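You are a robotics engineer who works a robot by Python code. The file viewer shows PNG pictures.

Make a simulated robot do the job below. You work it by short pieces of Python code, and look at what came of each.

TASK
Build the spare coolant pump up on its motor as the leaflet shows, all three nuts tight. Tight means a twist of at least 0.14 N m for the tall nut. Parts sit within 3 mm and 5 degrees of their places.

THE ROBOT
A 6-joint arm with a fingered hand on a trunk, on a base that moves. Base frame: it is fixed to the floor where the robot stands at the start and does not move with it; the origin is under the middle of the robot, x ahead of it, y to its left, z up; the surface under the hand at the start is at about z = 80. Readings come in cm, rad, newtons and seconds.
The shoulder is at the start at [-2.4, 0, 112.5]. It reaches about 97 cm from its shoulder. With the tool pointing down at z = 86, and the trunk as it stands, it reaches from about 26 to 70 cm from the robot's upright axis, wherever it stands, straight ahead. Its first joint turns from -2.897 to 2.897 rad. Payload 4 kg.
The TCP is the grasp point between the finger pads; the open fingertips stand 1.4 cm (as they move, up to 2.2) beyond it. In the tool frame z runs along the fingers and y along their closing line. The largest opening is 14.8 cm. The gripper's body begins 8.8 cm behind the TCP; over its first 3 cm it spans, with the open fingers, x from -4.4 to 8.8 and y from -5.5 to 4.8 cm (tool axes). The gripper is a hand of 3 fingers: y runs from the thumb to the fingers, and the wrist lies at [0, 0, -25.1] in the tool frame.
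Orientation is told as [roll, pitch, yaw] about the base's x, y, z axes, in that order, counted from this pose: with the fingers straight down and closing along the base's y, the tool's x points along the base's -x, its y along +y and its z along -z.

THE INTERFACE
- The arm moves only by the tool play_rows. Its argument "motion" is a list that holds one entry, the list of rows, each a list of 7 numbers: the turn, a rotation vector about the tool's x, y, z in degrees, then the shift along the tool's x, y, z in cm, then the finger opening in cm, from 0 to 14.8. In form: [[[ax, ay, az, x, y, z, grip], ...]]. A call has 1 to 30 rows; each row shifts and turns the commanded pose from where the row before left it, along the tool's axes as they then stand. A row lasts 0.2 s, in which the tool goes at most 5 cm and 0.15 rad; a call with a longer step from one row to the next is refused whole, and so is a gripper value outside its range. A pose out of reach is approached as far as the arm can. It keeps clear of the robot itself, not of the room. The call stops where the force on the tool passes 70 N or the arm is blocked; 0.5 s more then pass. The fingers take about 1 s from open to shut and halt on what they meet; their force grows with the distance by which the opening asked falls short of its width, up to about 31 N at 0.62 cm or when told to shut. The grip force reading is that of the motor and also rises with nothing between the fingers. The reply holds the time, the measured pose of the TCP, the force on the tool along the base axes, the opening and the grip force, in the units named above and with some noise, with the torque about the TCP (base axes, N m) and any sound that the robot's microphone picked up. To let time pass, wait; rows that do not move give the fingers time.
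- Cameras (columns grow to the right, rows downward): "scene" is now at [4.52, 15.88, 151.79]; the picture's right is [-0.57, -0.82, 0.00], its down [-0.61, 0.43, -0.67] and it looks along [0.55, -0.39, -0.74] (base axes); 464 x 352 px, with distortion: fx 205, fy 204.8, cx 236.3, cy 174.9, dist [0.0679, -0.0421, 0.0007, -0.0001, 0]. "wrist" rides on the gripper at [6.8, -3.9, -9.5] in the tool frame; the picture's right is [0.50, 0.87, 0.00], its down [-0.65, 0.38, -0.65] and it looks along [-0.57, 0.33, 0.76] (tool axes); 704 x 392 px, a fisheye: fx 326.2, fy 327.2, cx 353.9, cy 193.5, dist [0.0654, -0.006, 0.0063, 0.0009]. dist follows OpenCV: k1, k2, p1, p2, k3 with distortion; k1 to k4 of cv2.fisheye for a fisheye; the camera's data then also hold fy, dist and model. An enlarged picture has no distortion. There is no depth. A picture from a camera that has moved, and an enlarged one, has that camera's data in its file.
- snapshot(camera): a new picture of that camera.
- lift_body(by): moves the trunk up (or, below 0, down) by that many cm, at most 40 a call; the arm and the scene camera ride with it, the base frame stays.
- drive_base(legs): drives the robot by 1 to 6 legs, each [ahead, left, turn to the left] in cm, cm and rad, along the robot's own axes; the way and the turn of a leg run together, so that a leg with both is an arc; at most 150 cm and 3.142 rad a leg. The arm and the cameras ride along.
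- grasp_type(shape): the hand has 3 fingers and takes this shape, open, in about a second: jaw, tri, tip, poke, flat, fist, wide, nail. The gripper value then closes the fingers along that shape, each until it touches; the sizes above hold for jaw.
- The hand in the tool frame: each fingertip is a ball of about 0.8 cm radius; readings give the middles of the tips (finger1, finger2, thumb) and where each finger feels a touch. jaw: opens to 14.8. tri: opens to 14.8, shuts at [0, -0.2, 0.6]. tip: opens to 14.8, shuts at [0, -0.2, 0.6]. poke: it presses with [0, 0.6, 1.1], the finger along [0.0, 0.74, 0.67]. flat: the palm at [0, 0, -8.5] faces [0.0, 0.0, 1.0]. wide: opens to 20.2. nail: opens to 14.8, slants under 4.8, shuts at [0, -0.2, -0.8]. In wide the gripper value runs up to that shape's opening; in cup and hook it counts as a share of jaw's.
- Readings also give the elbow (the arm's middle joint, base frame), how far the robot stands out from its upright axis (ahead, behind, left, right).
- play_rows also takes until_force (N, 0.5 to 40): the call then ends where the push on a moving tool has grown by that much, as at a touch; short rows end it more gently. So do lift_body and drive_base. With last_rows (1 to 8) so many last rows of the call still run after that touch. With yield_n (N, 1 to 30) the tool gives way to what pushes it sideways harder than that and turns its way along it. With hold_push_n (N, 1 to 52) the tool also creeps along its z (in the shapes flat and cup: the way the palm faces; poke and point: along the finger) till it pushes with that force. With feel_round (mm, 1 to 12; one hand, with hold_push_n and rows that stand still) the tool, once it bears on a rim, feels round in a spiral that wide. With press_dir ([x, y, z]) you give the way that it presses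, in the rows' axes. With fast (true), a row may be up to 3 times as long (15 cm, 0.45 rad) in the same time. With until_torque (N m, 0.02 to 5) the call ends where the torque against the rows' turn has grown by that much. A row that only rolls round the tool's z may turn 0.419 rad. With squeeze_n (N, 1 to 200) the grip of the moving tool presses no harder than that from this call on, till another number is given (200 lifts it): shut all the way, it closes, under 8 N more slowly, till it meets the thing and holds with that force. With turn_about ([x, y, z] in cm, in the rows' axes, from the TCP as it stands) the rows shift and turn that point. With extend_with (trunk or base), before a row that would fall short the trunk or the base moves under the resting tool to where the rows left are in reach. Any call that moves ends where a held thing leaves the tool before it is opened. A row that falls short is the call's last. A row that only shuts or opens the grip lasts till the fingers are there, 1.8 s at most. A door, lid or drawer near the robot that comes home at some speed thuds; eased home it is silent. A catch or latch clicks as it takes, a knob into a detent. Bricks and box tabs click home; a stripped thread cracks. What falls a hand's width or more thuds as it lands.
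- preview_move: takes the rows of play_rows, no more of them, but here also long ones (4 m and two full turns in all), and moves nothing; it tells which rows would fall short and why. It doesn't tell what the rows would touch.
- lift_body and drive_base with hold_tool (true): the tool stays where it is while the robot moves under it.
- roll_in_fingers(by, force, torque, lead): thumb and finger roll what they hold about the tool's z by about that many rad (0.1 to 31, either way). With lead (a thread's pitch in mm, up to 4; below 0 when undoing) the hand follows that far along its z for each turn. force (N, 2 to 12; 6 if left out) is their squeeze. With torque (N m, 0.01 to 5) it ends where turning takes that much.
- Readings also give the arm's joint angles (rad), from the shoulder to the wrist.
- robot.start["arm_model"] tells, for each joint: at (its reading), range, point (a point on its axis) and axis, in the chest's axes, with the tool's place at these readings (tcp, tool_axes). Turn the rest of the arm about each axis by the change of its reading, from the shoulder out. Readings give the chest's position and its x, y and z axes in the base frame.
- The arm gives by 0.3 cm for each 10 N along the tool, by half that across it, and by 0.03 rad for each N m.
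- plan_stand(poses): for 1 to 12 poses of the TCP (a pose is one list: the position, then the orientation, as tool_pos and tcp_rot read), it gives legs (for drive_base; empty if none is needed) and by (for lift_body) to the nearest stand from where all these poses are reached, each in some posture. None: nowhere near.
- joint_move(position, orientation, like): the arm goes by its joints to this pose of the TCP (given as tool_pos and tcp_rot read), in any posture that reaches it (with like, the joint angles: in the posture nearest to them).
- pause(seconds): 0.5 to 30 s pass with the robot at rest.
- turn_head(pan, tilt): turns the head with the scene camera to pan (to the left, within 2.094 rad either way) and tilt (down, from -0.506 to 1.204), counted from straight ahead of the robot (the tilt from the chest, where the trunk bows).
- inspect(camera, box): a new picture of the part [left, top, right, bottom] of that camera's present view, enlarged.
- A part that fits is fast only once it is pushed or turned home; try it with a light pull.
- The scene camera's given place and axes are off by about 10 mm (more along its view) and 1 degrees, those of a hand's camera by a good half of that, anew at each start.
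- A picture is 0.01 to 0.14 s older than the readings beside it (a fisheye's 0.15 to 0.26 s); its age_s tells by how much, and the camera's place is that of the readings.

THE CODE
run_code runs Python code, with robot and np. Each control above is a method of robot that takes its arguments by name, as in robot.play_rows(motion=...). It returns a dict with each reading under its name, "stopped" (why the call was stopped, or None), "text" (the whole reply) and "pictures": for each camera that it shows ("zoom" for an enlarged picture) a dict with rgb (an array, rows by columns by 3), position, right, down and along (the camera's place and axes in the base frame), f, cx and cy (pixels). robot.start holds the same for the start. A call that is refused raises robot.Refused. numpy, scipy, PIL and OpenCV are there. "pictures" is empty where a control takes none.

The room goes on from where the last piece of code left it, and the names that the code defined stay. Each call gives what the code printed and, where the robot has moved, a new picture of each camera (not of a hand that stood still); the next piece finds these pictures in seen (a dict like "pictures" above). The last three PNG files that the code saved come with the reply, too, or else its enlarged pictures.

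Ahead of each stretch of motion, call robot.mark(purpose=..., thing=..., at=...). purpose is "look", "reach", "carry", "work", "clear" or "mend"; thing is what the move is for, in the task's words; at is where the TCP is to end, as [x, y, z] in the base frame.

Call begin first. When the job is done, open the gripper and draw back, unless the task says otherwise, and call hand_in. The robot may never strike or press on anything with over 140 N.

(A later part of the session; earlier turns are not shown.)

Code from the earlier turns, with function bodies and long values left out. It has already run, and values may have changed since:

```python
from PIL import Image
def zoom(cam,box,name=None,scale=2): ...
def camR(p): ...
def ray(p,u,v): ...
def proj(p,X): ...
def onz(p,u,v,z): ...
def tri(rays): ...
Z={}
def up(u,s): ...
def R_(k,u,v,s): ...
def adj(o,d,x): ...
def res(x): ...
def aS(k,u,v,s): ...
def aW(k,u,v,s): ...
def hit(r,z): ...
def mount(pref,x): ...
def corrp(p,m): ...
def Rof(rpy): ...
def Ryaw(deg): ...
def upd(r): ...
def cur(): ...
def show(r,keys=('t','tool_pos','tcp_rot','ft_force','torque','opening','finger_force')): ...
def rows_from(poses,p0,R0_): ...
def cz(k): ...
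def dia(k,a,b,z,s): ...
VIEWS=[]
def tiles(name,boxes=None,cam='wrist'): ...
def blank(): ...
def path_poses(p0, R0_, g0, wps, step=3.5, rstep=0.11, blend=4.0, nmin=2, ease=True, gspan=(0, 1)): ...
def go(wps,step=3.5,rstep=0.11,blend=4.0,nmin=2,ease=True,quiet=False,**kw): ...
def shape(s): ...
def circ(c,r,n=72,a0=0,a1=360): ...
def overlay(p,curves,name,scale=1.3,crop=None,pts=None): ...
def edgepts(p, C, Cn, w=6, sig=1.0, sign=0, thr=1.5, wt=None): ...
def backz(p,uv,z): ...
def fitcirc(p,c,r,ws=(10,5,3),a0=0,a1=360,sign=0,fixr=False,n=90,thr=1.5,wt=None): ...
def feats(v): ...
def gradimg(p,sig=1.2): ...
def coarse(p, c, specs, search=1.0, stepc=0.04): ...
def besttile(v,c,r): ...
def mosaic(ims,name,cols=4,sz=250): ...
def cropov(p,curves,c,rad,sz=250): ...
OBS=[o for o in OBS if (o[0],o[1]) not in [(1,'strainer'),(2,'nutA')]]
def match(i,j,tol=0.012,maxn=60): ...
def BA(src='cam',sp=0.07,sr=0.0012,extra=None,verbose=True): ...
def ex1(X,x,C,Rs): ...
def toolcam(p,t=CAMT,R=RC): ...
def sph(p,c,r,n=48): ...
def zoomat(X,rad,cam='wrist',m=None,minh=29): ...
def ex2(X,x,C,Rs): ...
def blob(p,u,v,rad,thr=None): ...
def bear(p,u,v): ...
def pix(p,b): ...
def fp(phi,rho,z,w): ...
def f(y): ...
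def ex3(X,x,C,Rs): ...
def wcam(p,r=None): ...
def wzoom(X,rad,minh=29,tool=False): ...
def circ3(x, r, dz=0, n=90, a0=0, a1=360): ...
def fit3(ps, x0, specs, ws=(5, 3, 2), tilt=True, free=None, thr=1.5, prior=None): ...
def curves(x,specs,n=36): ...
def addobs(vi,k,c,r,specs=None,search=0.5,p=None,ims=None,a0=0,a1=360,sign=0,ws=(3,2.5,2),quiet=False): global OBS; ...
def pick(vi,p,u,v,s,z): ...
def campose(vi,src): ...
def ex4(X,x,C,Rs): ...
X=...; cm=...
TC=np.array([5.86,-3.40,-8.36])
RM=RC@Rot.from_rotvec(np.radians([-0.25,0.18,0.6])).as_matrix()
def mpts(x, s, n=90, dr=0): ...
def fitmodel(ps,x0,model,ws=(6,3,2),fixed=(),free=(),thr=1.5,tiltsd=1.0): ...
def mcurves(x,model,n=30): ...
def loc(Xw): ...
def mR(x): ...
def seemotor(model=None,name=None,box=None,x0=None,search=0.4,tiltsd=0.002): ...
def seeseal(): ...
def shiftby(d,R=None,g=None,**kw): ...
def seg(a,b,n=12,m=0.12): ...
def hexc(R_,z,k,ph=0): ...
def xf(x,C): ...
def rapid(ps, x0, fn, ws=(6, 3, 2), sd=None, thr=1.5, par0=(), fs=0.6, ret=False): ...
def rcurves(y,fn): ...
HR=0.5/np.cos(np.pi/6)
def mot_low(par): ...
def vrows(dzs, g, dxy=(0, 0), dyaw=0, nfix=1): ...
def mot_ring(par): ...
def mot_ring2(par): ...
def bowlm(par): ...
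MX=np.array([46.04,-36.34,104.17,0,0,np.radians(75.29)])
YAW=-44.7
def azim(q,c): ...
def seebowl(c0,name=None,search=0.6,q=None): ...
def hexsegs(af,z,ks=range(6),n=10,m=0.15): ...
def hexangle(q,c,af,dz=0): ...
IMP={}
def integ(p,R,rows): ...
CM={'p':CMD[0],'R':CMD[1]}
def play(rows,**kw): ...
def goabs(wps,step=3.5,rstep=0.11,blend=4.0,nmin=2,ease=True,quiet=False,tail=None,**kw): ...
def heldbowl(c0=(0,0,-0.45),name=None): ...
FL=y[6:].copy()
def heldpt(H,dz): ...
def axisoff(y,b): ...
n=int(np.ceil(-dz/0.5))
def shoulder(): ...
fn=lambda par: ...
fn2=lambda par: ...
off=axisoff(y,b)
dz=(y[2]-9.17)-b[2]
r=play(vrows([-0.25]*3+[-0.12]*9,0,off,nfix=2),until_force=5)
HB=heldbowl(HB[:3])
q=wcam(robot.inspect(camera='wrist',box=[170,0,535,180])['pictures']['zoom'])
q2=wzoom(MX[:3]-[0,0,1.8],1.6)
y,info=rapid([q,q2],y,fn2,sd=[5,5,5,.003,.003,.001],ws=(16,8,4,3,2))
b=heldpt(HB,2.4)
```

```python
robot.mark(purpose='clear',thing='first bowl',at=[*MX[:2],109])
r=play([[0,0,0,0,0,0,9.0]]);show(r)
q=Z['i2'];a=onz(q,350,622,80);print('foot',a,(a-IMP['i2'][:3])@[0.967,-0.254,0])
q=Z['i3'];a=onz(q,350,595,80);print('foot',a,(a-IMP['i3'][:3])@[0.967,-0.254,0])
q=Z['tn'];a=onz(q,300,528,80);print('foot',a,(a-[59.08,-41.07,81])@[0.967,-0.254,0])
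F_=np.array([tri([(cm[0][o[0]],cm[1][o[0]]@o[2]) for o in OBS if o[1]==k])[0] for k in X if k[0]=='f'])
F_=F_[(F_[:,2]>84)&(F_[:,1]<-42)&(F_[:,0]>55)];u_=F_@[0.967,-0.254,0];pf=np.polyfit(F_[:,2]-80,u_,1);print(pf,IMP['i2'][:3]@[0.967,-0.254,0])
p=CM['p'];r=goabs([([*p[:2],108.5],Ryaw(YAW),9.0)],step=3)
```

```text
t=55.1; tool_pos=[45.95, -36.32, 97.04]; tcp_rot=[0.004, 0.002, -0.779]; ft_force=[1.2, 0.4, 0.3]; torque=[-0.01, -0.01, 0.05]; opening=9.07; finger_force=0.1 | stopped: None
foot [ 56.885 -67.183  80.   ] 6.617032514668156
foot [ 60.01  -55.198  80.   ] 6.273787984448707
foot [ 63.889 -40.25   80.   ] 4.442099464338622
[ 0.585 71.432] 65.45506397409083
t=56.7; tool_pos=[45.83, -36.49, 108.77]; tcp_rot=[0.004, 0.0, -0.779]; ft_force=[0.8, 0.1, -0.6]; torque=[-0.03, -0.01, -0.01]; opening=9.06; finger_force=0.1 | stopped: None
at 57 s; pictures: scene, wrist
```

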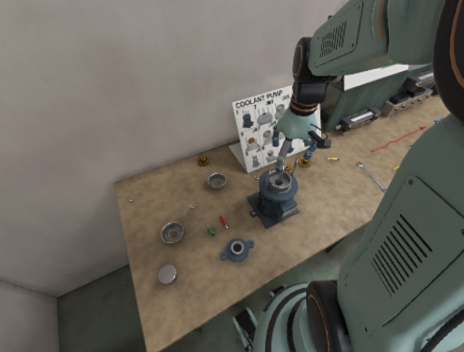

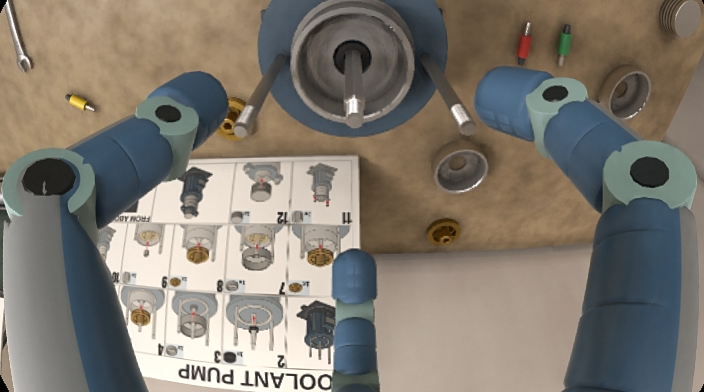

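```python
def mot_top(par,zr=None):
    return [circ([0,0,0],.299,30),circ([5,0,.54],.3,30),circ([-5,0,.54],.3,30),circ([0,0,FL[0]],FL[1],90,-20,200)]
def coarse_model(q,x0,fn,search=0.4,zs=(-0.2,0,0.2)):
    gx,gy=gradimg(q,1.5);best=(-1,None);N=[];A=rcurves(np.r_[x0],fn)
    for C in A:
        uv=proj(q,C);t=np.gradient(uv,axis=0);n=np.stack([t[:,1],-t[:,0]],1);N.append(n/np.linalg.norm(n,axis=1)[:,None])
    A=np.vstack(A);N=np.vstack(N);ds=np.arange(-search,search+.001,0.04)
    for dz in zs:
      for dx in ds:
        for dy in ds:
            uv=np.round(proj(q,A+[dx,dy,dz])).astype(int).clip(0,703)
            sc=np.sqrt(np.minimum(np.linalg.norm(gx[uv[:,1],uv[:,0]]*N[:,:1]+gy[uv[:,1],uv[:,0]]*N[:,1:],axis=1),15)).sum()
            if sc>best[0]: best=(sc,[dx,dy,dz])
    x=np.array(x0,float);x[:3]+=best[1];return x
q=wcam(robot.inspect(camera='wrist',box=[228,0,480,145])['pictures']['zoom'])
y,info=rapid(q,coarse_model(q,MX,mot_top),mot_top,sd=[5,5,5,.003,.003,.003],ws=(4,3,2));print(y,info['inl'])
fnb=lambda par:[circ([0,0,0],3.8,70),circ([0,0,0],3.5,70)]
yb,info=rapid(q,np.r_[y[:2],y[2]-6.77,y[3:5],0],fnb,sd=[5,5,5,.05,.05,.001],ws=(4,3,2));print(yb[:3]-xf(y,np.array([[0,0,-6.77]]))[0],np.degrees(yb[3:5]-y[3:5]),info['inl'])
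B2=seebowl([68.55,-26.95,82.65]);
robot.mark(purpose='reach',thing='first impeller',at=[*IMP['i2'][:2],87])
Y2=YAW+(np.degrees(IMP['i2'][5])-45.29);print(Y2)
r=goabs([([48,-53,108.5],Ryaw(-43),5),([50.8,-64.3,99],Ryaw(Y2),3.6),([50.8,-64.3,86.5],None,3.6)],blend=5);print(r['fingertips'])
def impm(az): return lambda par:[circ([0,0,-1.4],2.9,70,az-130,az+130),circ([0,0,-1.4],2.1,50,az-110,az+110),circ([0,0,0],1.05,50),circ([0,0,-2.4],2.9,30,az-50,az+50)]+hexsegs(1.05,0)
def seeimp(x0,name=None,search=0.5):
    x0=np.array(x0[:6],float);q=wzoom(x0[:3]-[0,0,1.1],3.3);fn=impm(azim(q,x0[:3])-np.degrees(x0[5]))
    y,info=rapid(q,coarse_model(q,x0,fn,search),fn,sd=[5,5,5,.003,.003,.2],ws=(8,5,3,2));print('imp',y[:3],np.degrees(y[3:6]),info['n'],info['inl'])
    if name: overlay(q,rcurves(y,fn),name,1.1)
    return y
yi=seeimp(IMP['i2'],'a.png');print(yi[:3]-cur()[0])
```

```text
[ 46.    -36.413 104.525   0.001  -0.002   1.314] 0.94
[-0.005 -0.041 -0.02 ] [-0.008  0.07 ] 0.99
bowl [ 68.548 -26.993  83.074] [ 0.069 -0.069] 217 1.0
-40.58459790921054
t=60.1; tool_pos=[50.72, -64.23, 86.38]; tcp_rot=[0.0, -0.002, -0.707]; ft_force=[-0.4, -1.0, -0.9]; torque=[-0.02, 0.0, 0.02]; opening=3.51; finger_force=0.1 | stopped: None
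[[2.27, 1.26, 0.65], [-2.29, 1.18, 0.57], [0.02, -2.59, 0.62]]
imp [ 50.658 -64.219  82.417] [-0.027 -0.054 49.729] 238 0.97
[-0.062  0.011 -3.963]
at 60 s; pictures: scene, wrist, a.png
```

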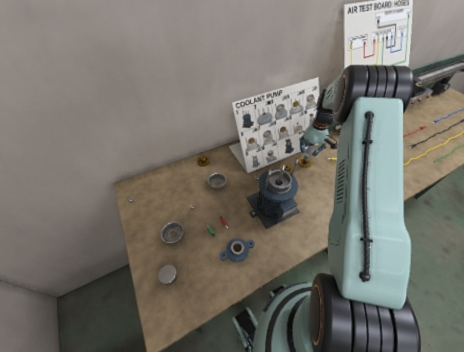

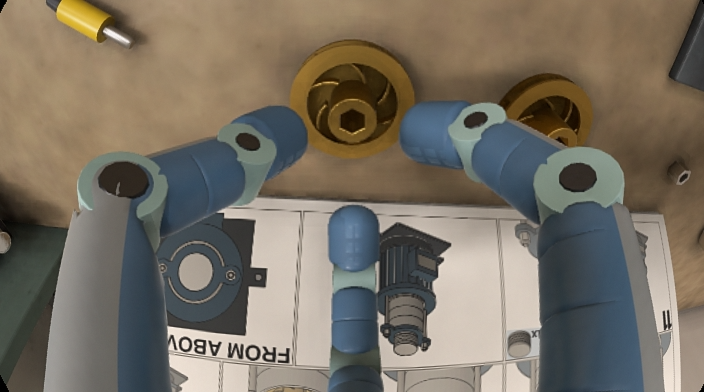

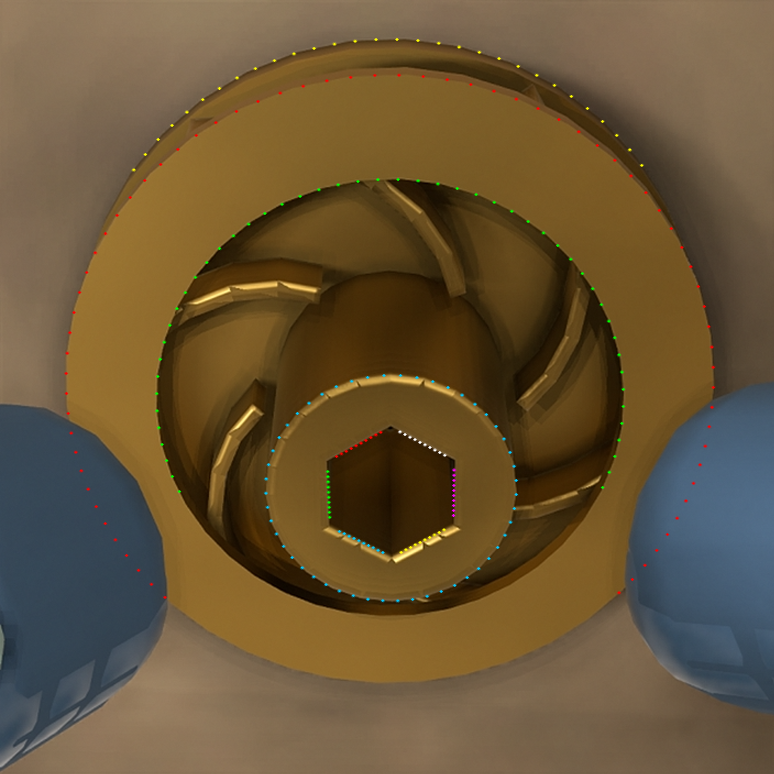

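```python
def jointpos(u,v,phi,w):
    f=toolcam(dict(VIEWS[0]['full']),TC,RM);o,d=ray(f,u,v);a=np.radians(phi);n=np.array([-np.sin(a),np.cos(a),0]);t=(w-o@n)/(d@n);P_=o+t*d;return round(P_@[np.cos(a),np.sin(a),0],2),round(P_[2],2)
print('DIP',jointpos(477,119,30,-.88),jointpos(249,141,-90,.88),'PIP',jointpos(577,177,30,-.94),jointpos(122,179,-90,.94))
d=yi[:3]-cur()[0]
robot.mark(purpose='reach',thing='first impeller',at=list(yi[:3]+[0,0,0.2]))
r=play(vrows([-0.6,-1.0,-1.0,-0.6,-0.3],3.3,d[:2],nfix=3));show(r)
r=play(vrows([-0.1]*4,3.3),until_force=2.5);show(r);print(r.get('touch'))
yi=seeimp(yi,'a.png');print(yi[:3]-cur()[0])
```

```text
DIP (np.float64(4.27), np.float64(-1.01)) (np.float64(3.55), np.float64(-1.44)) PIP (np.float64(5.36), np.float64(-4.2)) (np.float64(5.51), np.float64(-4.21))
t=61.5; tool_pos=[50.86, -64.23, 83.06]; tcp_rot=[0.0, -0.002, -0.707]; ft_force=[0.2, 0.6, -0.9]; torque=[-0.01, 0.0, 0.03]; opening=3.25; finger_force=0.0 | stopped: None
t=62.5; tool_pos=[50.89, -64.29, 82.7]; tcp_rot=[0.0, -0.002, -0.707]; ft_force=[0.2, -0.1, 0.4]; torque=[0.01, 0.05, 0.01]; opening=3.25; finger_force=0.0 | stopped: None
None
imp [ 50.774 -64.254  82.378] [ 0.047 -0.058 49.615] 206 0.96
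[-0.116  0.036 -0.322]
at 62 s; pictures: scene, wrist, a.png
```

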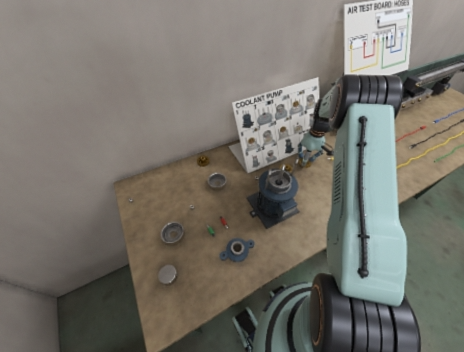

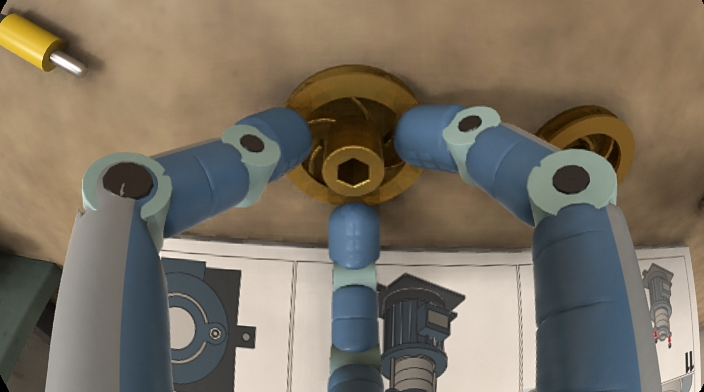

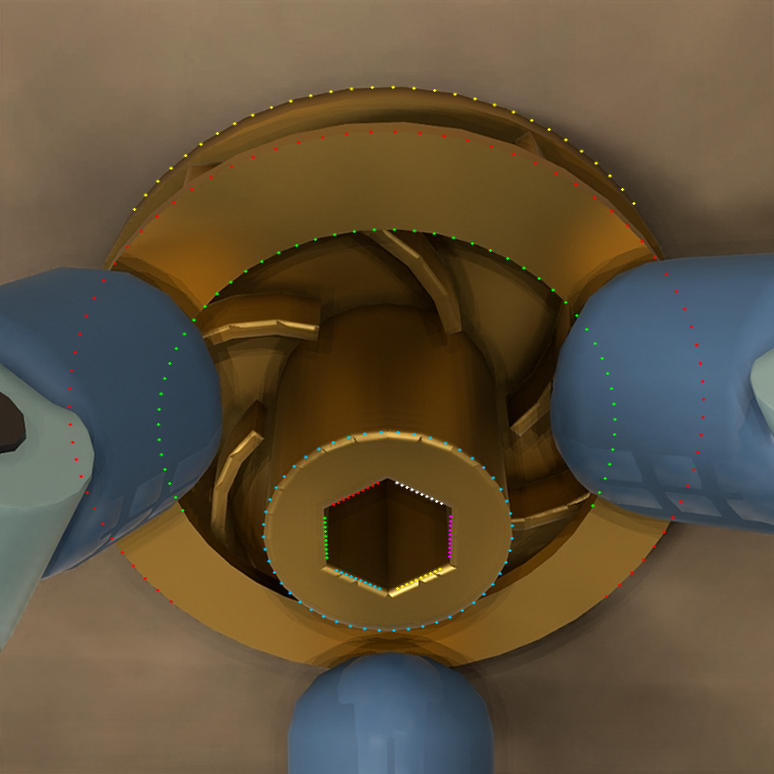

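```python
r=play(vrows([-0.15],3.3,(-0.11,0.035)));show(r)
r=play([[0,0,0,0,0,0,0]],squeeze_n=10);show(r);print(r.get('touch'),r['fingertips'])
robot.mark(purpose='carry',thing='first impeller',at=[50.8,-64.3,86])
p=CM['p'];r=goabs([(p+[0,0,3.5],None,0)],step=1.5);print(r.get('touch'),r['fingertips'])
def heldimp(H,name=None,search=0.3):
    # tool frame: z runs down the part; H: hub top centre, tilt, hex corner angle
    H=np.array(H,float);q=wzoom(H[:3]+[0,0,1.0],3.2,tool=True);a=np.degrees(H[5])
    fn=lambda par:[circ([0,0,1.4],2.9,30,-30-a-38,-30-a+38),circ([0,0,1.4],2.1,30,-30-a-35,-30-a+35),circ([0,0,2.4],2.9,30,-30-a-38,-30-a+38),circ([0,0,1.4],2.9,14,80-a,115-a),circ([0,0,1.4],2.9,14,185-a,220-a),circ([0,0,0],1.05,50)]+hexsegs(1.05,0)
    y,info=rapid(q,coarse_model(q,H,fn,search,zs=(-.3,-.15,0,.15,.3)),fn,sd=[5,5,5,.1,.1,.3],ws=(16,10,5,3,2));print('held imp',y[:3],np.degrees(y[3:6]),info['n'],info['inl'],np.degrees(info['se'][3:6]))
    if name: overlay(q,rcurves(y,fn),name,1.2)
    return y
HI=heldimp([0,0,0.17,0,0,np.radians(30)],'a.png')
```

```text
t=63.1; tool_pos=[50.86, -64.1, 82.51]; tcp_rot=[0.0, -0.002, -0.707]; ft_force=[-0.3, -0.1, -0.7]; torque=[-0.02, -0.01, 0.0]; opening=3.25; finger_force=0.1 | stopped: None
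t=64.2; tool_pos=[50.86, -64.09, 82.48]; tcp_rot=[0.0, -0.002, -0.707]; ft_force=[-0.7, 0.7, 0.1]; torque=[-0.02, -0.02, -0.01]; opening=1.66; finger_force=10.2 | stopped: None
[[1.0, 0.46, 0.63], [-0.92, 0.52, 0.67], [0.09, -1.21, 0.64]] [[1.42, 0.8, 0.57], [-1.44, 0.77, 0.59], [0.0, -1.74, 0.55]]
t=65.5; tool_pos=[50.67, -64.23, 85.91]; tcp_rot=[0.0, -0.002, -0.707]; ft_force=[-0.8, 0.1, -1.0]; torque=[-0.03, -0.02, 0.02]; opening=1.66; finger_force=9.9 | stopped: None
[[1.0, 0.46, 0.62], [-0.94, 0.5, 0.64], [0.12, -1.09, 0.62]] [[1.42, 0.8, 0.57], [-1.34, 0.75, 0.62], [0.0, -1.74, 0.55]]
held imp [ 0.032 -0.044  0.073] [-0.427  0.114 30.411] 216 0.9 [0.042 0.042 0.436]
at 66 s; pictures: scene, wrist, a.png
```

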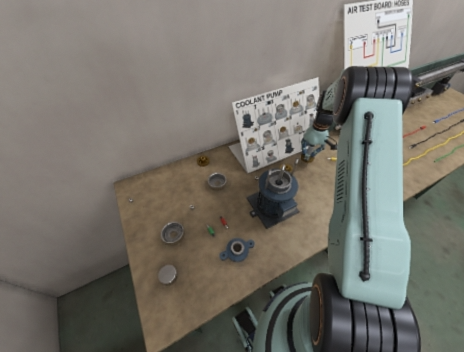

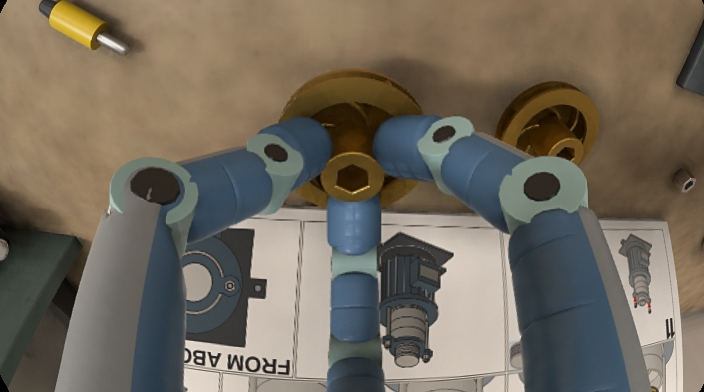

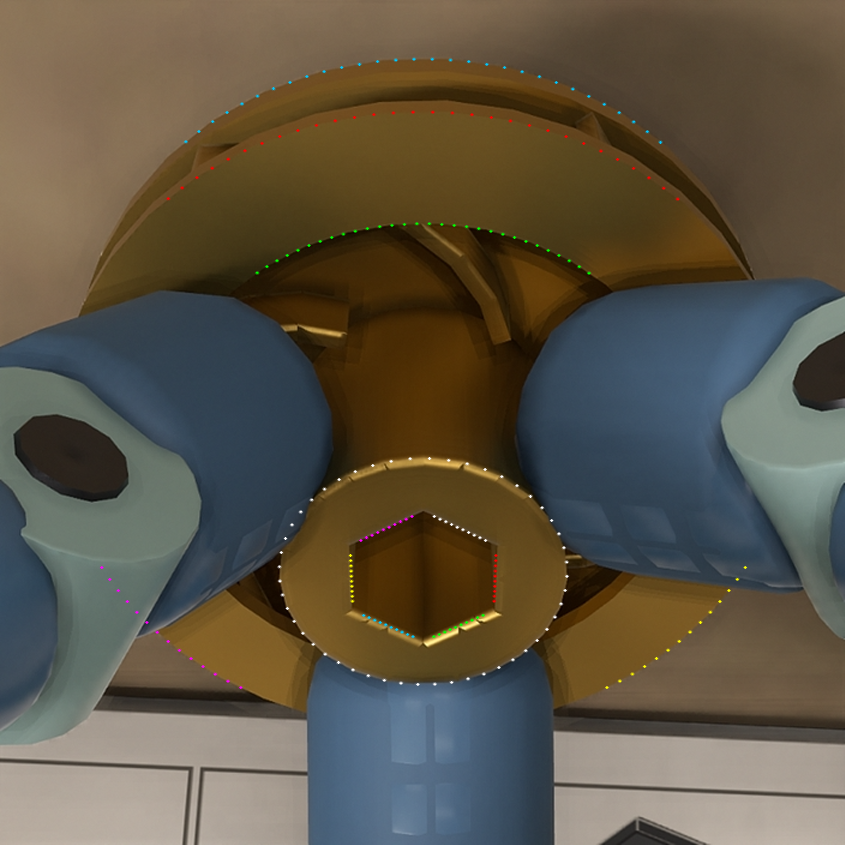

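```python
robot.mark(purpose='carry',thing='first impeller',at=[*MX[:2],107.6])
r=goabs([([50.3,-62,109.5],Ryaw(-42),0),([*MX[:2],109.5],Ryaw(YAW+0.4),0),([*MX[:2],107.6],None,0)],blend=5)
HI=heldimp(HI)
q=wcam(robot.inspect(camera='wrist',box=[222,0,482,150])['pictures']['zoom'])
overlay(q,rcurves(MX,mot_top)+[xf(MX,circ([0,0,-6.77],3.8)),xf(MX,circ([0,0,-6.77],3.5))],'a.png',1.3)
```

```text
t=69.4; tool_pos=[46.33, -36.08, 107.54]; tcp_rot=[0.0, 0.001, -0.771]; ft_force=[0.5, 0.7, -1.5]; torque=[-0.02, -0.02, 0.0]; opening=1.66; finger_force=9.4 | stopped: None
held imp [ 0.022 -0.061  0.064] [-0.622 -0.013 30.752] 209 0.94 [0.041 0.043 0.394]
at 69 s; pictures: scene, wrist, a.png
```

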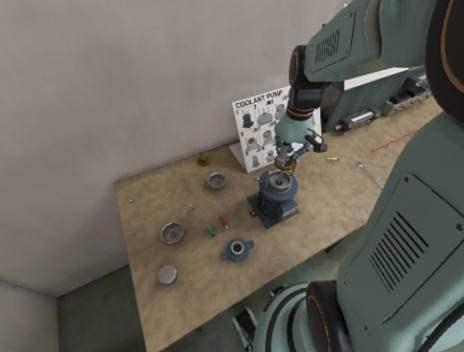

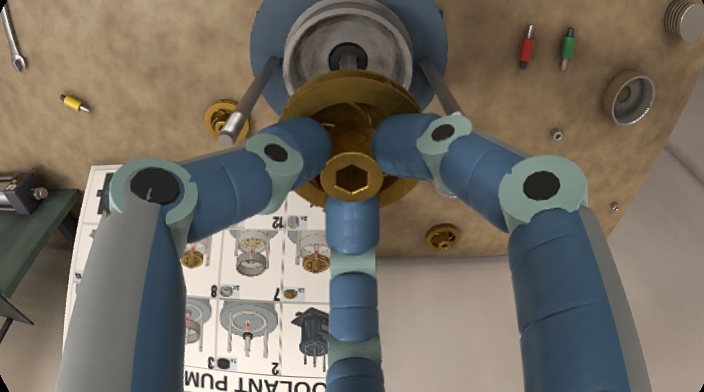

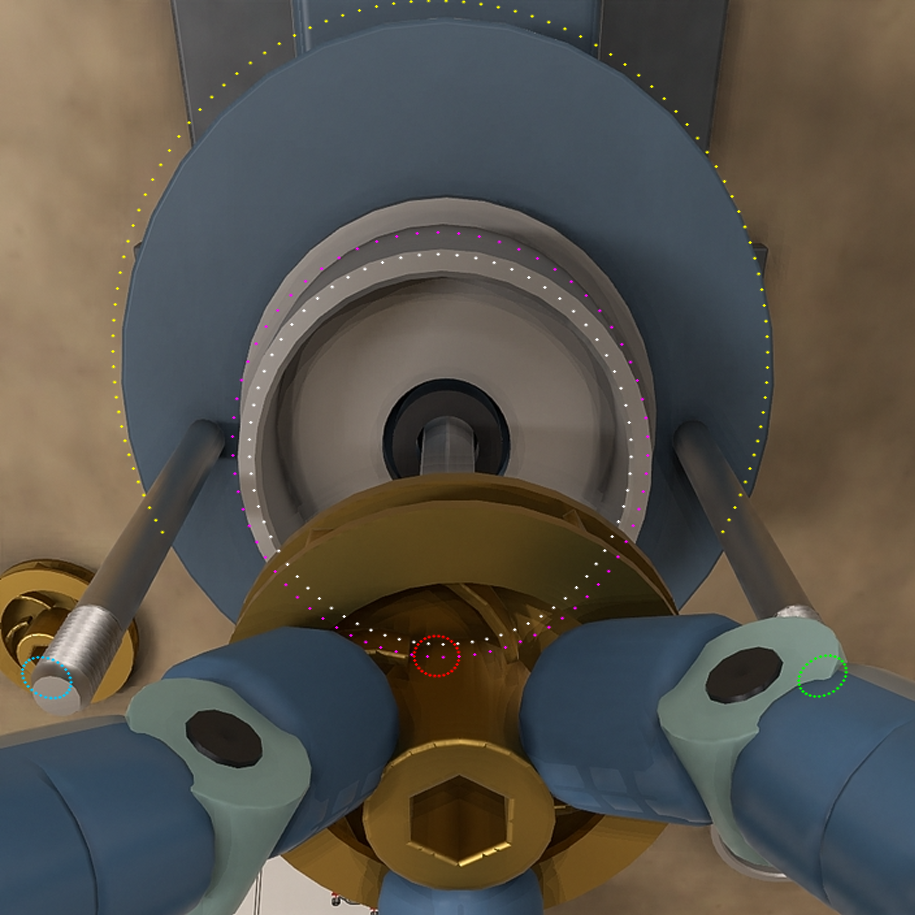

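```python
def sil(q,x,cx,r,z0,z1,n=20):
    o=mR(x).T@(q['position']-x[:3]);v=o[:2]-np.array(cx);D=np.linalg.norm(v);a=np.arctan2(v[1],v[0]);b=np.arccos(r/D)
    return [seg([cx[0]+r*np.cos(a+s*b),cx[1]+r*np.sin(a+s*b),z0],[cx[0]+r*np.cos(a+s*b),cx[1]+r*np.sin(a+s*b),z1],n,0) for s in(1,-1)]
def motfn(q,nb,tips=(),zs=(-9,-1.5),ring=True,rim=(-10,190),fl=(-10,190),sh=False):
    base=[circ([0,0,FL[0]],FL[1],80,*fl)]+sil(q,MX,(5,0),.4,*zs)+sil(q,MX,(-5,0),.4,*zs)
    if ring: base+=[circ([0,0,-9.17],4.195,40,35,145)]
    if nb and rim: base+=[circ([0,0,-9.17+2.4*nb],3.8,50,*rim),circ([0,0,-9.17+2.4*nb],3.5,50,*rim)]
    for t in tips: base.append(circ([5*t,0,.54*abs(t)],.3,24))
    if sh: base+=shoulder()
    return lambda par:base
fn=motfn(q,1,tips=(-1,))
y,info=rapid(q,coarse_model(q,MX,fn,0.5),fn,sd=[5,5,5,.004,.004,.01],ws=(6,4,3,2));print(y[:3],np.degrees(y[3:]),info)
overlay(q,rcurves(y,fn),'a.png',1.3)
def partrel(H,y,dz):
    # offset of the held part's axis point from the motor axis, its tilt and its hex angle against the shaft's
    p,R=cur();b=heldpt(H,dz);ax=-(R@mR(H)[:,2]);am=mR(y)[:,2];c=R@mR(H)[:,0]
    ang=(np.degrees(y[5])+90-np.degrees(np.arctan2(c[1],c[0]))+30)%60-30
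    return axisoff(y,b),b[2]-y[2],np.degrees(np.cross(ax,am))[:2],ang
print(partrel(HI,y,2.4))
s_=robot.snapshot(camera='wrist');print(s_['pictures']['wrist']['position'],q['position'],CM['p'])
```

```text
[ 46.26  -36.407 104.272] [ 0.774 -0.151 76.313] {'n': 261, 'inl': 0.86, 'se': array([0.005, 0.006, 0.008, 0.001, 0.001, 0.001])}
(array([-0.031, -0.33 ]), np.float64(0.8041343910795575), array([0.297, 0.25 ]), np.float64(1.2387897296931243))
[ 38.75 -34.22 116.94] [ 39.764 -34.441 115.906] [ 46.04 -36.34 107.6 ]
at 69 s; pictures: a.png
```

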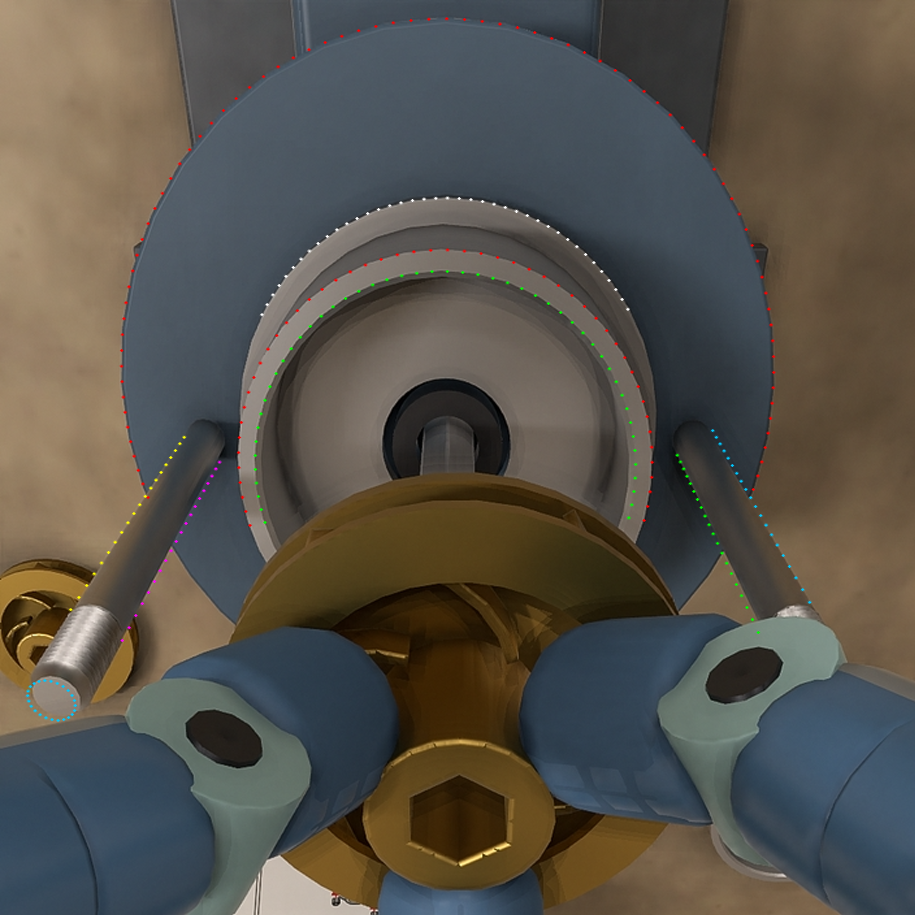

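```python
SR=[0.35]
def motfn(q,nb,tips=(),zs=(-9,-1.5),ring=True,rim=(-10,190),fl=(-10,190),sh=False,studs=True):
    base=[circ([0,0,FL[0]],FL[1],80,*fl)] if fl else []
    if ring: base+=[circ([0,0,-9.17],4.195,40,35,145)]
    if nb and rim: base+=[circ([0,0,-9.17+2.4*nb],3.8,50,*rim),circ([0,0,-9.17+2.4*nb],3.5,50,*rim)]
    for t in tips: base.append(circ([5*t,0,.54*abs(t)],.3,24))
    if sh: base+=shoulder()
    if not studs: return lambda par:base
    return lambda par:base+sil(q,MX,(5,0),par[0] if len(par) else SR[0],*zs)+sil(q,MX,(-5,0),par[0] if len(par) else SR[0],*zs)
fn=motfn(q,1,studs=False)
y,info=rapid(q,coarse_model(q,MX,fn,0.5),fn,sd=[5,5,5,.003,.003,.001],ws=(6,4,3,2));print(y[:3],np.degrees(y[3:]),info)
fn=motfn(q,1,tips=(-1,))
y,info=rapid(q,y,fn,par0=[0.35],sd=[5,5,5,.004,.004,.01],ws=(5,4,3,2));print(y[:3],np.degrees(y[3:6]),y[6:],info)
overlay(q,rcurves(y,fn),'a.png',1.3);SR[0]=y[6]
print(partrel(HI,y,2.4))
```

```text
[ 46.255 -36.399 104.282] [ 0.715 -0.176 75.289] {'n': 205, 'inl': 0.93, 'se': array([0.008, 0.007, 0.009, 0.001, 0.001, 0.001])}
[ 46.255 -36.384 104.281] [ 0.616 -0.185 76.095] [0.375] {'n': 290, 'inl': 0.87, 'se': array([0.005, 0.006, 0.008, 0.001, 0.001, 0.001, 0.002])}
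(array([-0.036, -0.304]), np.float64(0.7951145645477453), array([0.139, 0.216]), np.float64(1.0205168560571707))
at 69 s; pictures: a.png
```

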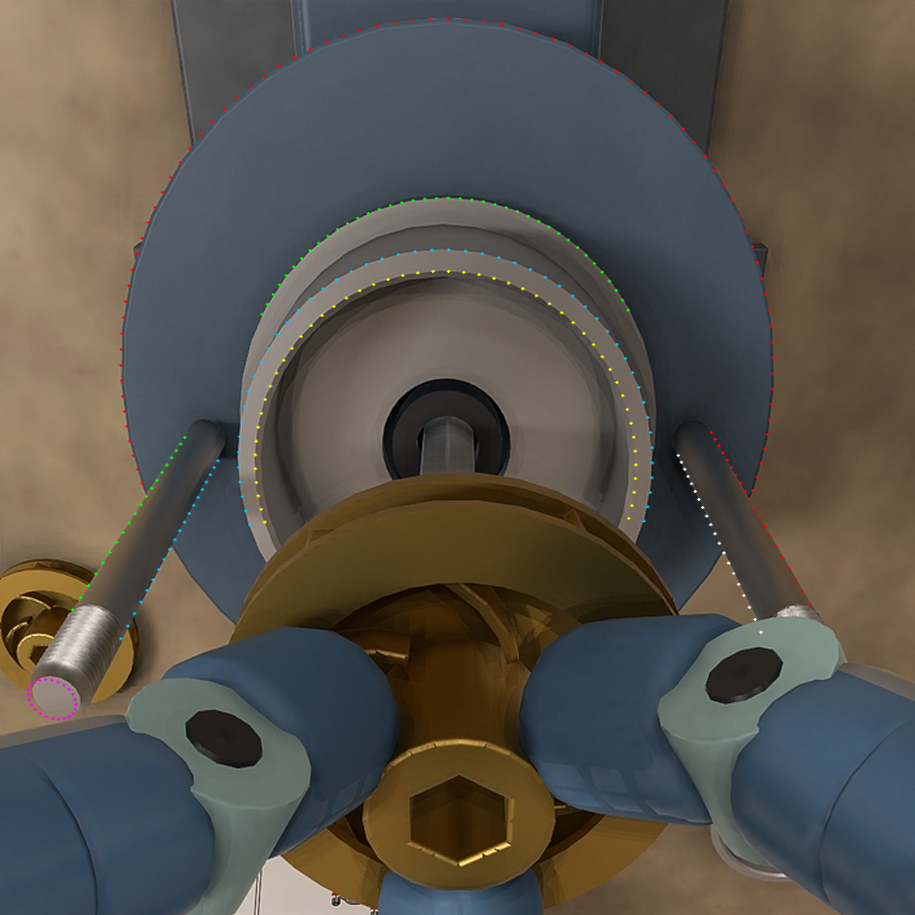

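```python
r=upd(robot.pause(seconds=0.5));show(r)
q=wcam(robot.inspect(camera='wrist',box=[222,0,482,150])['pictures']['zoom'])
fn=motfn(q,1,studs=False)
y,info=rapid(q,coarse_model(q,MX,fn,0.5),fn,sd=[5,5,5,.003,.003,.001],ws=(6,4,3,2));print(y[:3],np.degrees(y[3:]),info)
fn=motfn(q,1,tips=(-1,))
y,info=rapid(q,y,fn,par0=[0.36],sd=[5,5,5,.004,.004,.01],ws=(7,4,3,2));print(y[:3],np.degrees(y[3:6]),y[6:],info)
overlay(q,rcurves(y,fn),'a.png',1.3);SR[0]=y[6]
HI=heldimp(HI)
print(partrel(HI,y,2.4))
```

```text
t=69.9; tool_pos=[46.28, -36.05, 107.57]; tcp_rot=[0.0, 0.001, -0.771]; ft_force=[-0.5, -0.8, -1.4]; torque=[0.01, -0.01, 0.0]; opening=1.66; finger_force=9.7 | stopped: None
[ 46.189 -36.382 104.267] [ 0.532 -0.114 75.289] {'n': 199, 'inl': 0.96, 'se': array([0.008, 0.007, 0.009, 0.001, 0.001, 0.001])}
[ 46.189 -36.366 104.27 ] [ 0.425 -0.111 76.091] [0.375] {'n': 285, 'inl': 0.85, 'se': array([0.005, 0.006, 0.009, 0.001, 0.001, 0.001, 0.002])}
held imp [ 0.019 -0.061  0.073] [-0.615  0.014 30.834] 211 0.95 [0.04  0.041 0.402]
(array([-0.052, -0.312]), np.float64(0.8271295042348612), array([-0.065,  0.266]), np.float64(1.098305838232136))
at 70 s; pictures: scene, wrist, a.png
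```

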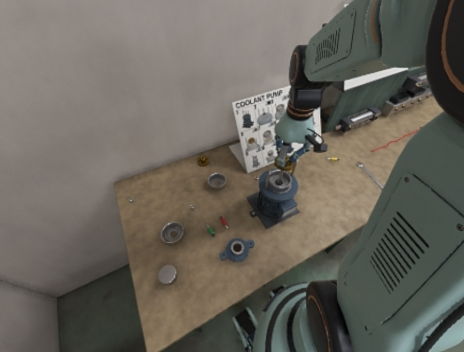

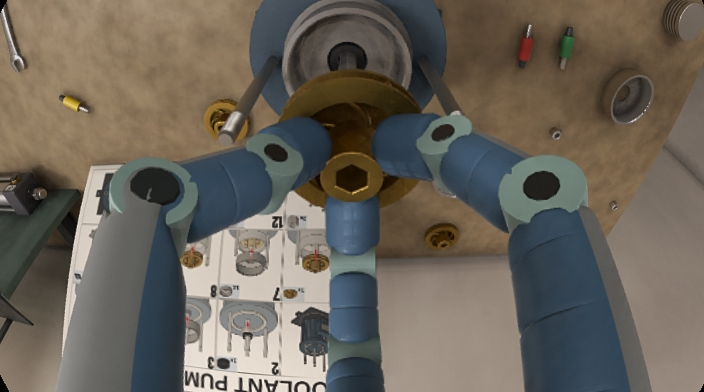

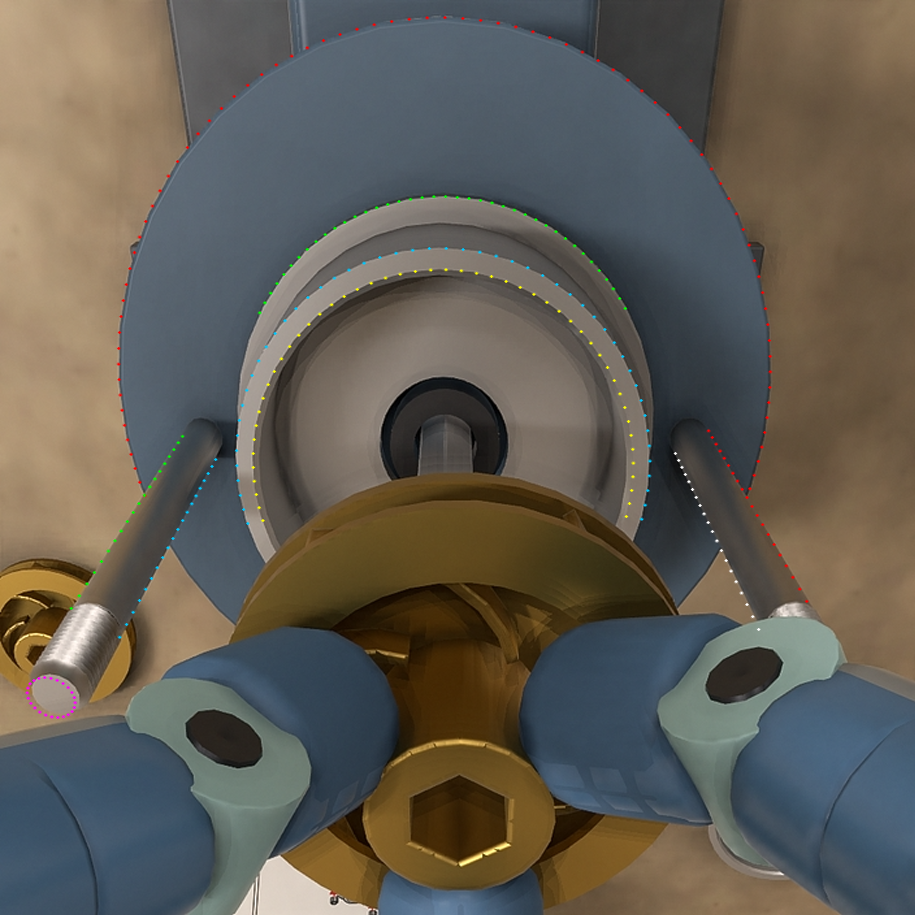

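```python
qm=wcam(Z['m1'],VIEWS[4]['r']);xm4=np.array([45.957,-36.317,104.194,0.0008,0.0008,np.radians(75.296)])
for r0 in (0.30,0.33,0.36):
    fn=motfn(qm,0,tips=(-1,0,1))
    y_,info=rapid(qm,xm4,fn,par0=[r0],sd=[5,5,5,.004,.004,.01],ws=(3,2));print(y_[:3],np.degrees(y_[3:6]),y_[6:],info['inl'])
SR[0]=y_[6]
overlay(qm,rcurves(y_,fn),'b.png',1.3)
fn=motfn(q,1,studs=False)
y,info=rapid(q,coarse_model(q,MX,fn,0.5),fn,sd=[5,5,5,.003,.003,.001],ws=(6,4,3,2))
fn=motfn(q,1,tips=(-1,))
y,info=rapid(q,y,fn,sd=[5,5,5,.004,.004,.01],ws=(7,4,3,2));print(y[:3],np.degrees(y[3:6]),y[6:],info)
overlay(q,rcurves(y,fn),'a.png',1.3)
print(partrel(HI,y,2.4))
```

```text
[ 45.96  -36.32  104.187] [ 0.047  0.044 75.308] [0.366] 0.95
[ 45.956 -36.318 104.194] [ 0.046  0.025 75.325] [0.372] 0.93
[ 45.956 -36.318 104.194] [ 0.047  0.026 75.324] [0.372] 0.94
[ 46.187 -36.366 104.271] [ 0.425 -0.129 76.097] [] {'n': 283, 'inl': 0.87, 'se': array([0.005, 0.006, 0.009, 0.001, 0.001, 0.001])}
(array([-0.055, -0.312]), np.float64(0.82555916159086), array([-0.066,  0.249]), np.float64(1.1045970372012732))
at 70 s; pictures: b.png, a.png
```

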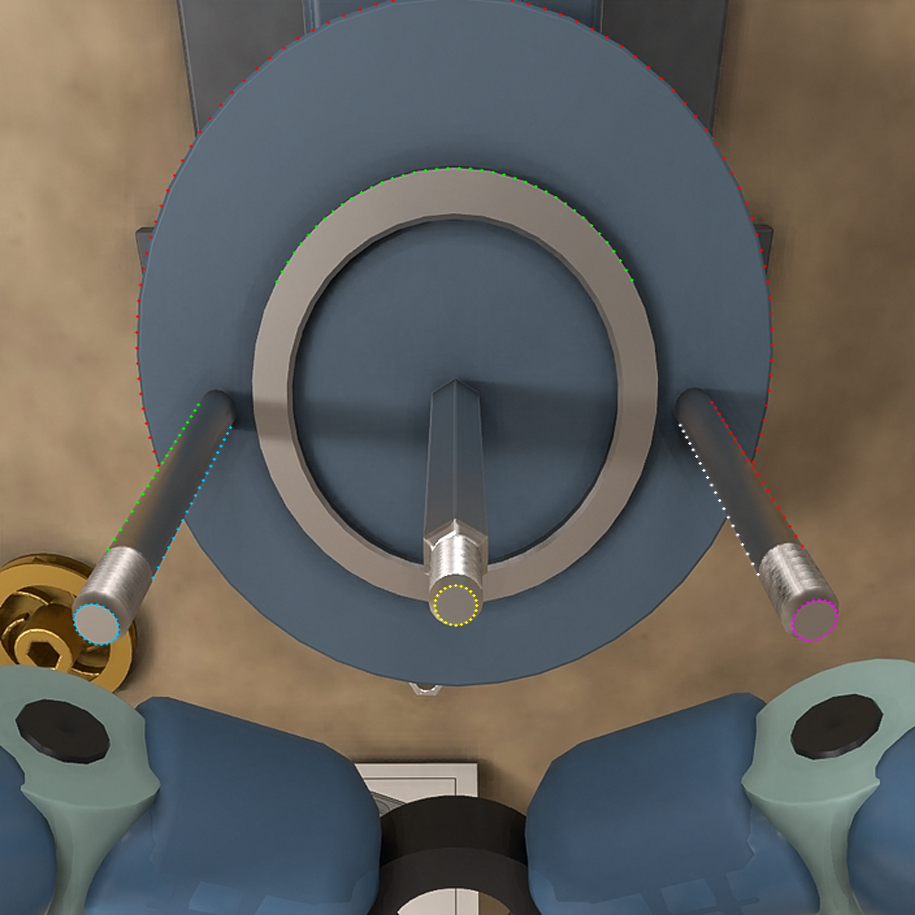

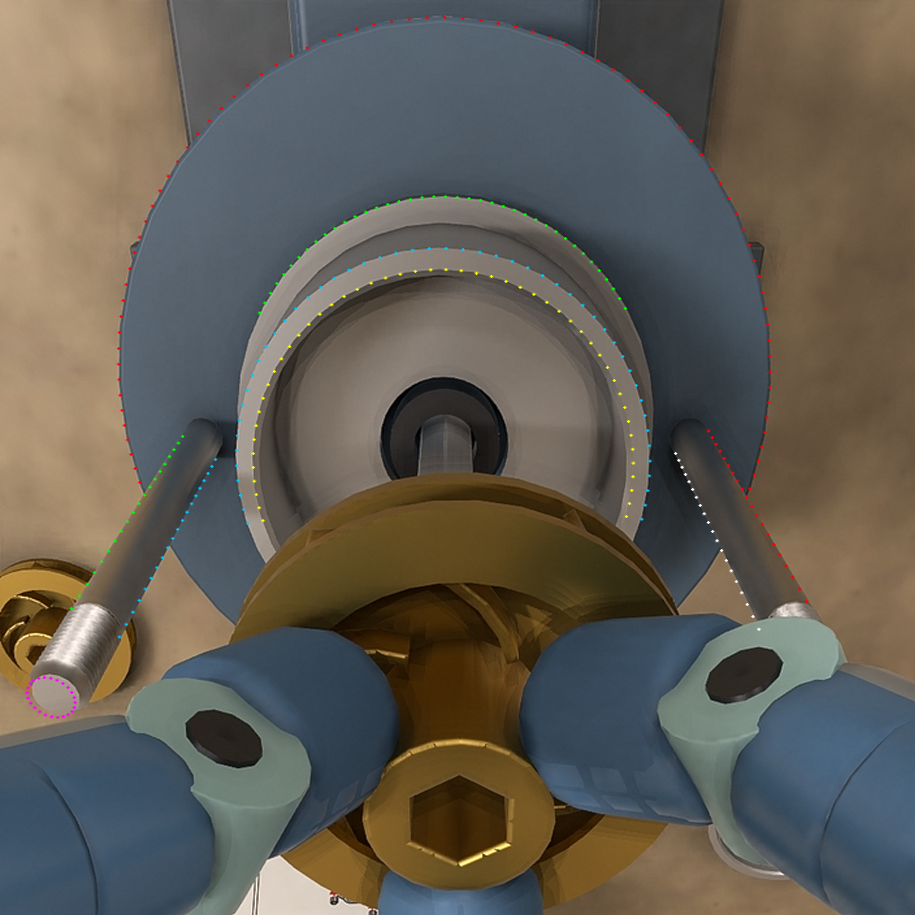

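```python
qa=wzoom(xf(MX,np.array([[-5,0,-1.]]))[0],1.8);qb=wzoom(xf(MX,np.array([[5,0,-3.]]))[0],2.2)
for yaw0 in (75.3,76.1,77):
    x0=y[:6].copy();x0[5]=np.radians(yaw0)
    y_,info=rapid([q,qa,qb],x0,fn,sd=[5,5,5,.02,.02,.05],ws=(10,7,4,3,2),fs=1.0);print(y_[:3],np.degrees(y_[3:6]),info['inl'],partrel(HI,y_,2.4))
overlay(qa,rcurves(y_,fn),'a.png',1.1);overlay(qb,rcurves(y_,fn),'b.png',1.1)
```

```text
[ 46.198 -36.318 104.196] [ 0.054 -0.078 75.942] 0.96 (array([-0.042, -0.258]), np.float64(0.9006978373811876), array([-0.437,  0.299]), np.float64(0.9500774828727288))
[ 46.198 -36.318 104.196] [ 0.054 -0.078 75.943] 0.96 (array([-0.042, -0.258]), np.float64(0.9007167039239903), array([-0.437,  0.299]), np.float64(0.9502704809292766))
[ 46.198 -36.318 104.196] [ 0.054 -0.078 75.943] 0.96 (array([-0.042, -0.258]), np.float64(0.900737694346617), array([-0.437,  0.299]), np.float64(0.9504851189782073))
at 70 s; pictures: a.png, b.png
```

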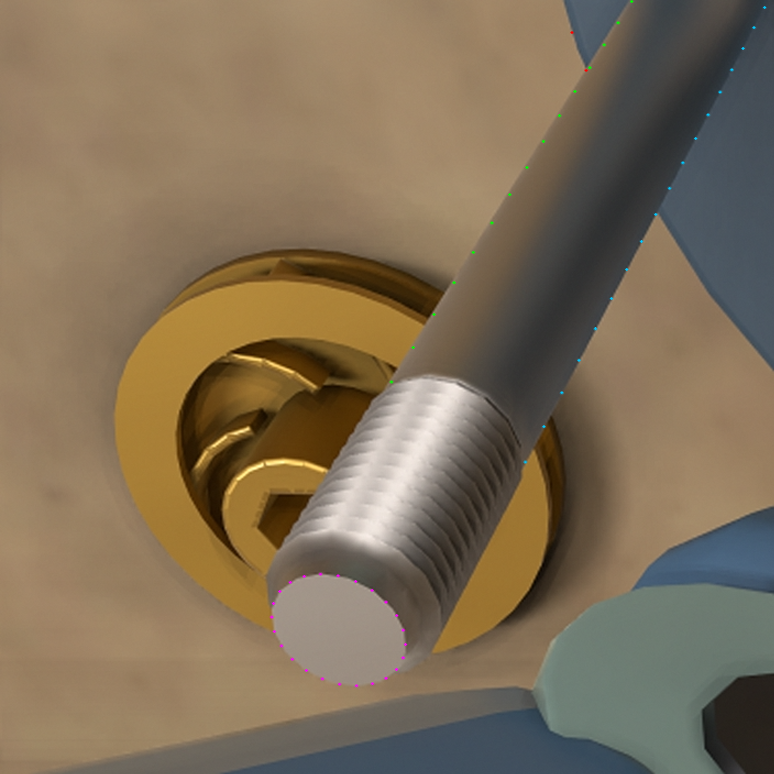

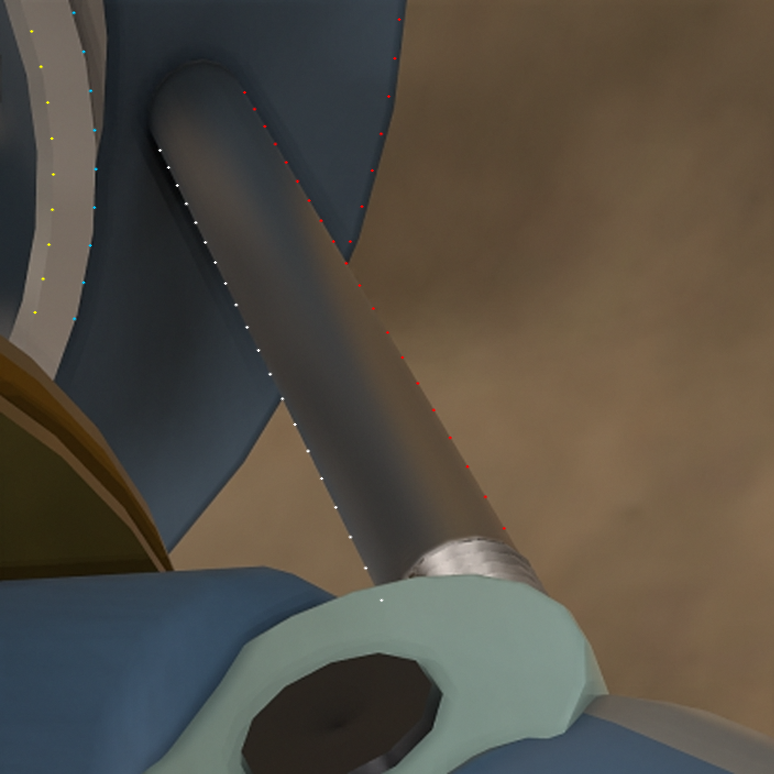

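```python
def seemot(tips=(-1,),zs=(-9,-1.5),sh=False,name=None,ring=True,fl=(0,180),box=None,x0=None,zst=-2.0):
    x0=MX if x0 is None else x0
    f=wcam(dict(VIEWS[0]['full']));uv=proj(f,xf(x0,np.vstack([circ([0,0,FL[0]],FL[1]+.5,24,0,180),[[5.5,0,zs[1]],[-5.5,0,zs[1]]]])))
    box=box or [int(max(0,uv[:,0].min())),int(max(0,uv[:,1].min())),int(min(704,uv[:,0].max())),int(min(392,uv[:,1].max()))]
    q=wcam(robot.inspect(camera='wrist',box=box)['pictures']['zoom'])
    qs=[q]+[wzoom(xf(x0,np.array([[s*5,0,zst]]))[0],2.3) for s in(-1,1)]
    if sh or 0 in tips: qs.append(wzoom(xf(x0,np.array([[0,0,-1.5]]))[0],1.6))
    fn=motfn(q,0,tips=tips,zs=zs,sh=sh,ring=ring,fl=fl)
    y,info=rapid(q,coarse_model(q,x0,fn,0.45),fn,sd=[5,5,5,.006,.006,.01],ws=(8,5,3),fs=1.0)
    y,info=rapid(qs,y,fn,sd=[5,5,5,.02,.02,.05],ws=(14,10,7,4,3,2),fs=1.0)
    print('motor',y[:3],np.degrees(y[3:6]),info['n'],info['inl'],info['se'][:3])
    if name:
        ims=[]
        for k in qs[:4]: overlay(k,rcurves(y,fn),name,1.0);ims.append(np.array(Image.open(name)))
        mosaic(ims,name,2,500)
    return y
off,h,tl,ang=partrel(HI,y_,2.4)
r=play(vrows([-0.2,-0.2,0,0],0,off,dyaw=ang,nfix=2));show(r)
y=seemot(name='a.png');HI=heldimp(HI);print(partrel(HI,y,2.4))
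```

```text
t=70.7; tool_pos=[46.15, -36.49, 107.17]; tcp_rot=[0.002, 0.002, -0.757]; ft_force=[-0.4, -0.2, -0.4]; torque=[0.0, 0.01, 0.0]; opening=1.66; finger_force=10.2 | stopped: None
motor [ 46.098 -36.292 104.209] [ 0.066 -0.07  75.379] 299 0.99 [0.003 0.005 0.009]
held imp [ 0.018 -0.062  0.073] [-0.624  0.016 30.869] 211 0.95 [0.041 0.041 0.399]
(array([-0.014,  0.203]), np.float64(0.48779342425604), array([-0.561,  0.342]), np.float64(-0.3807922157102439))
at 71 s; pictures: scene, wrist, a.png
```

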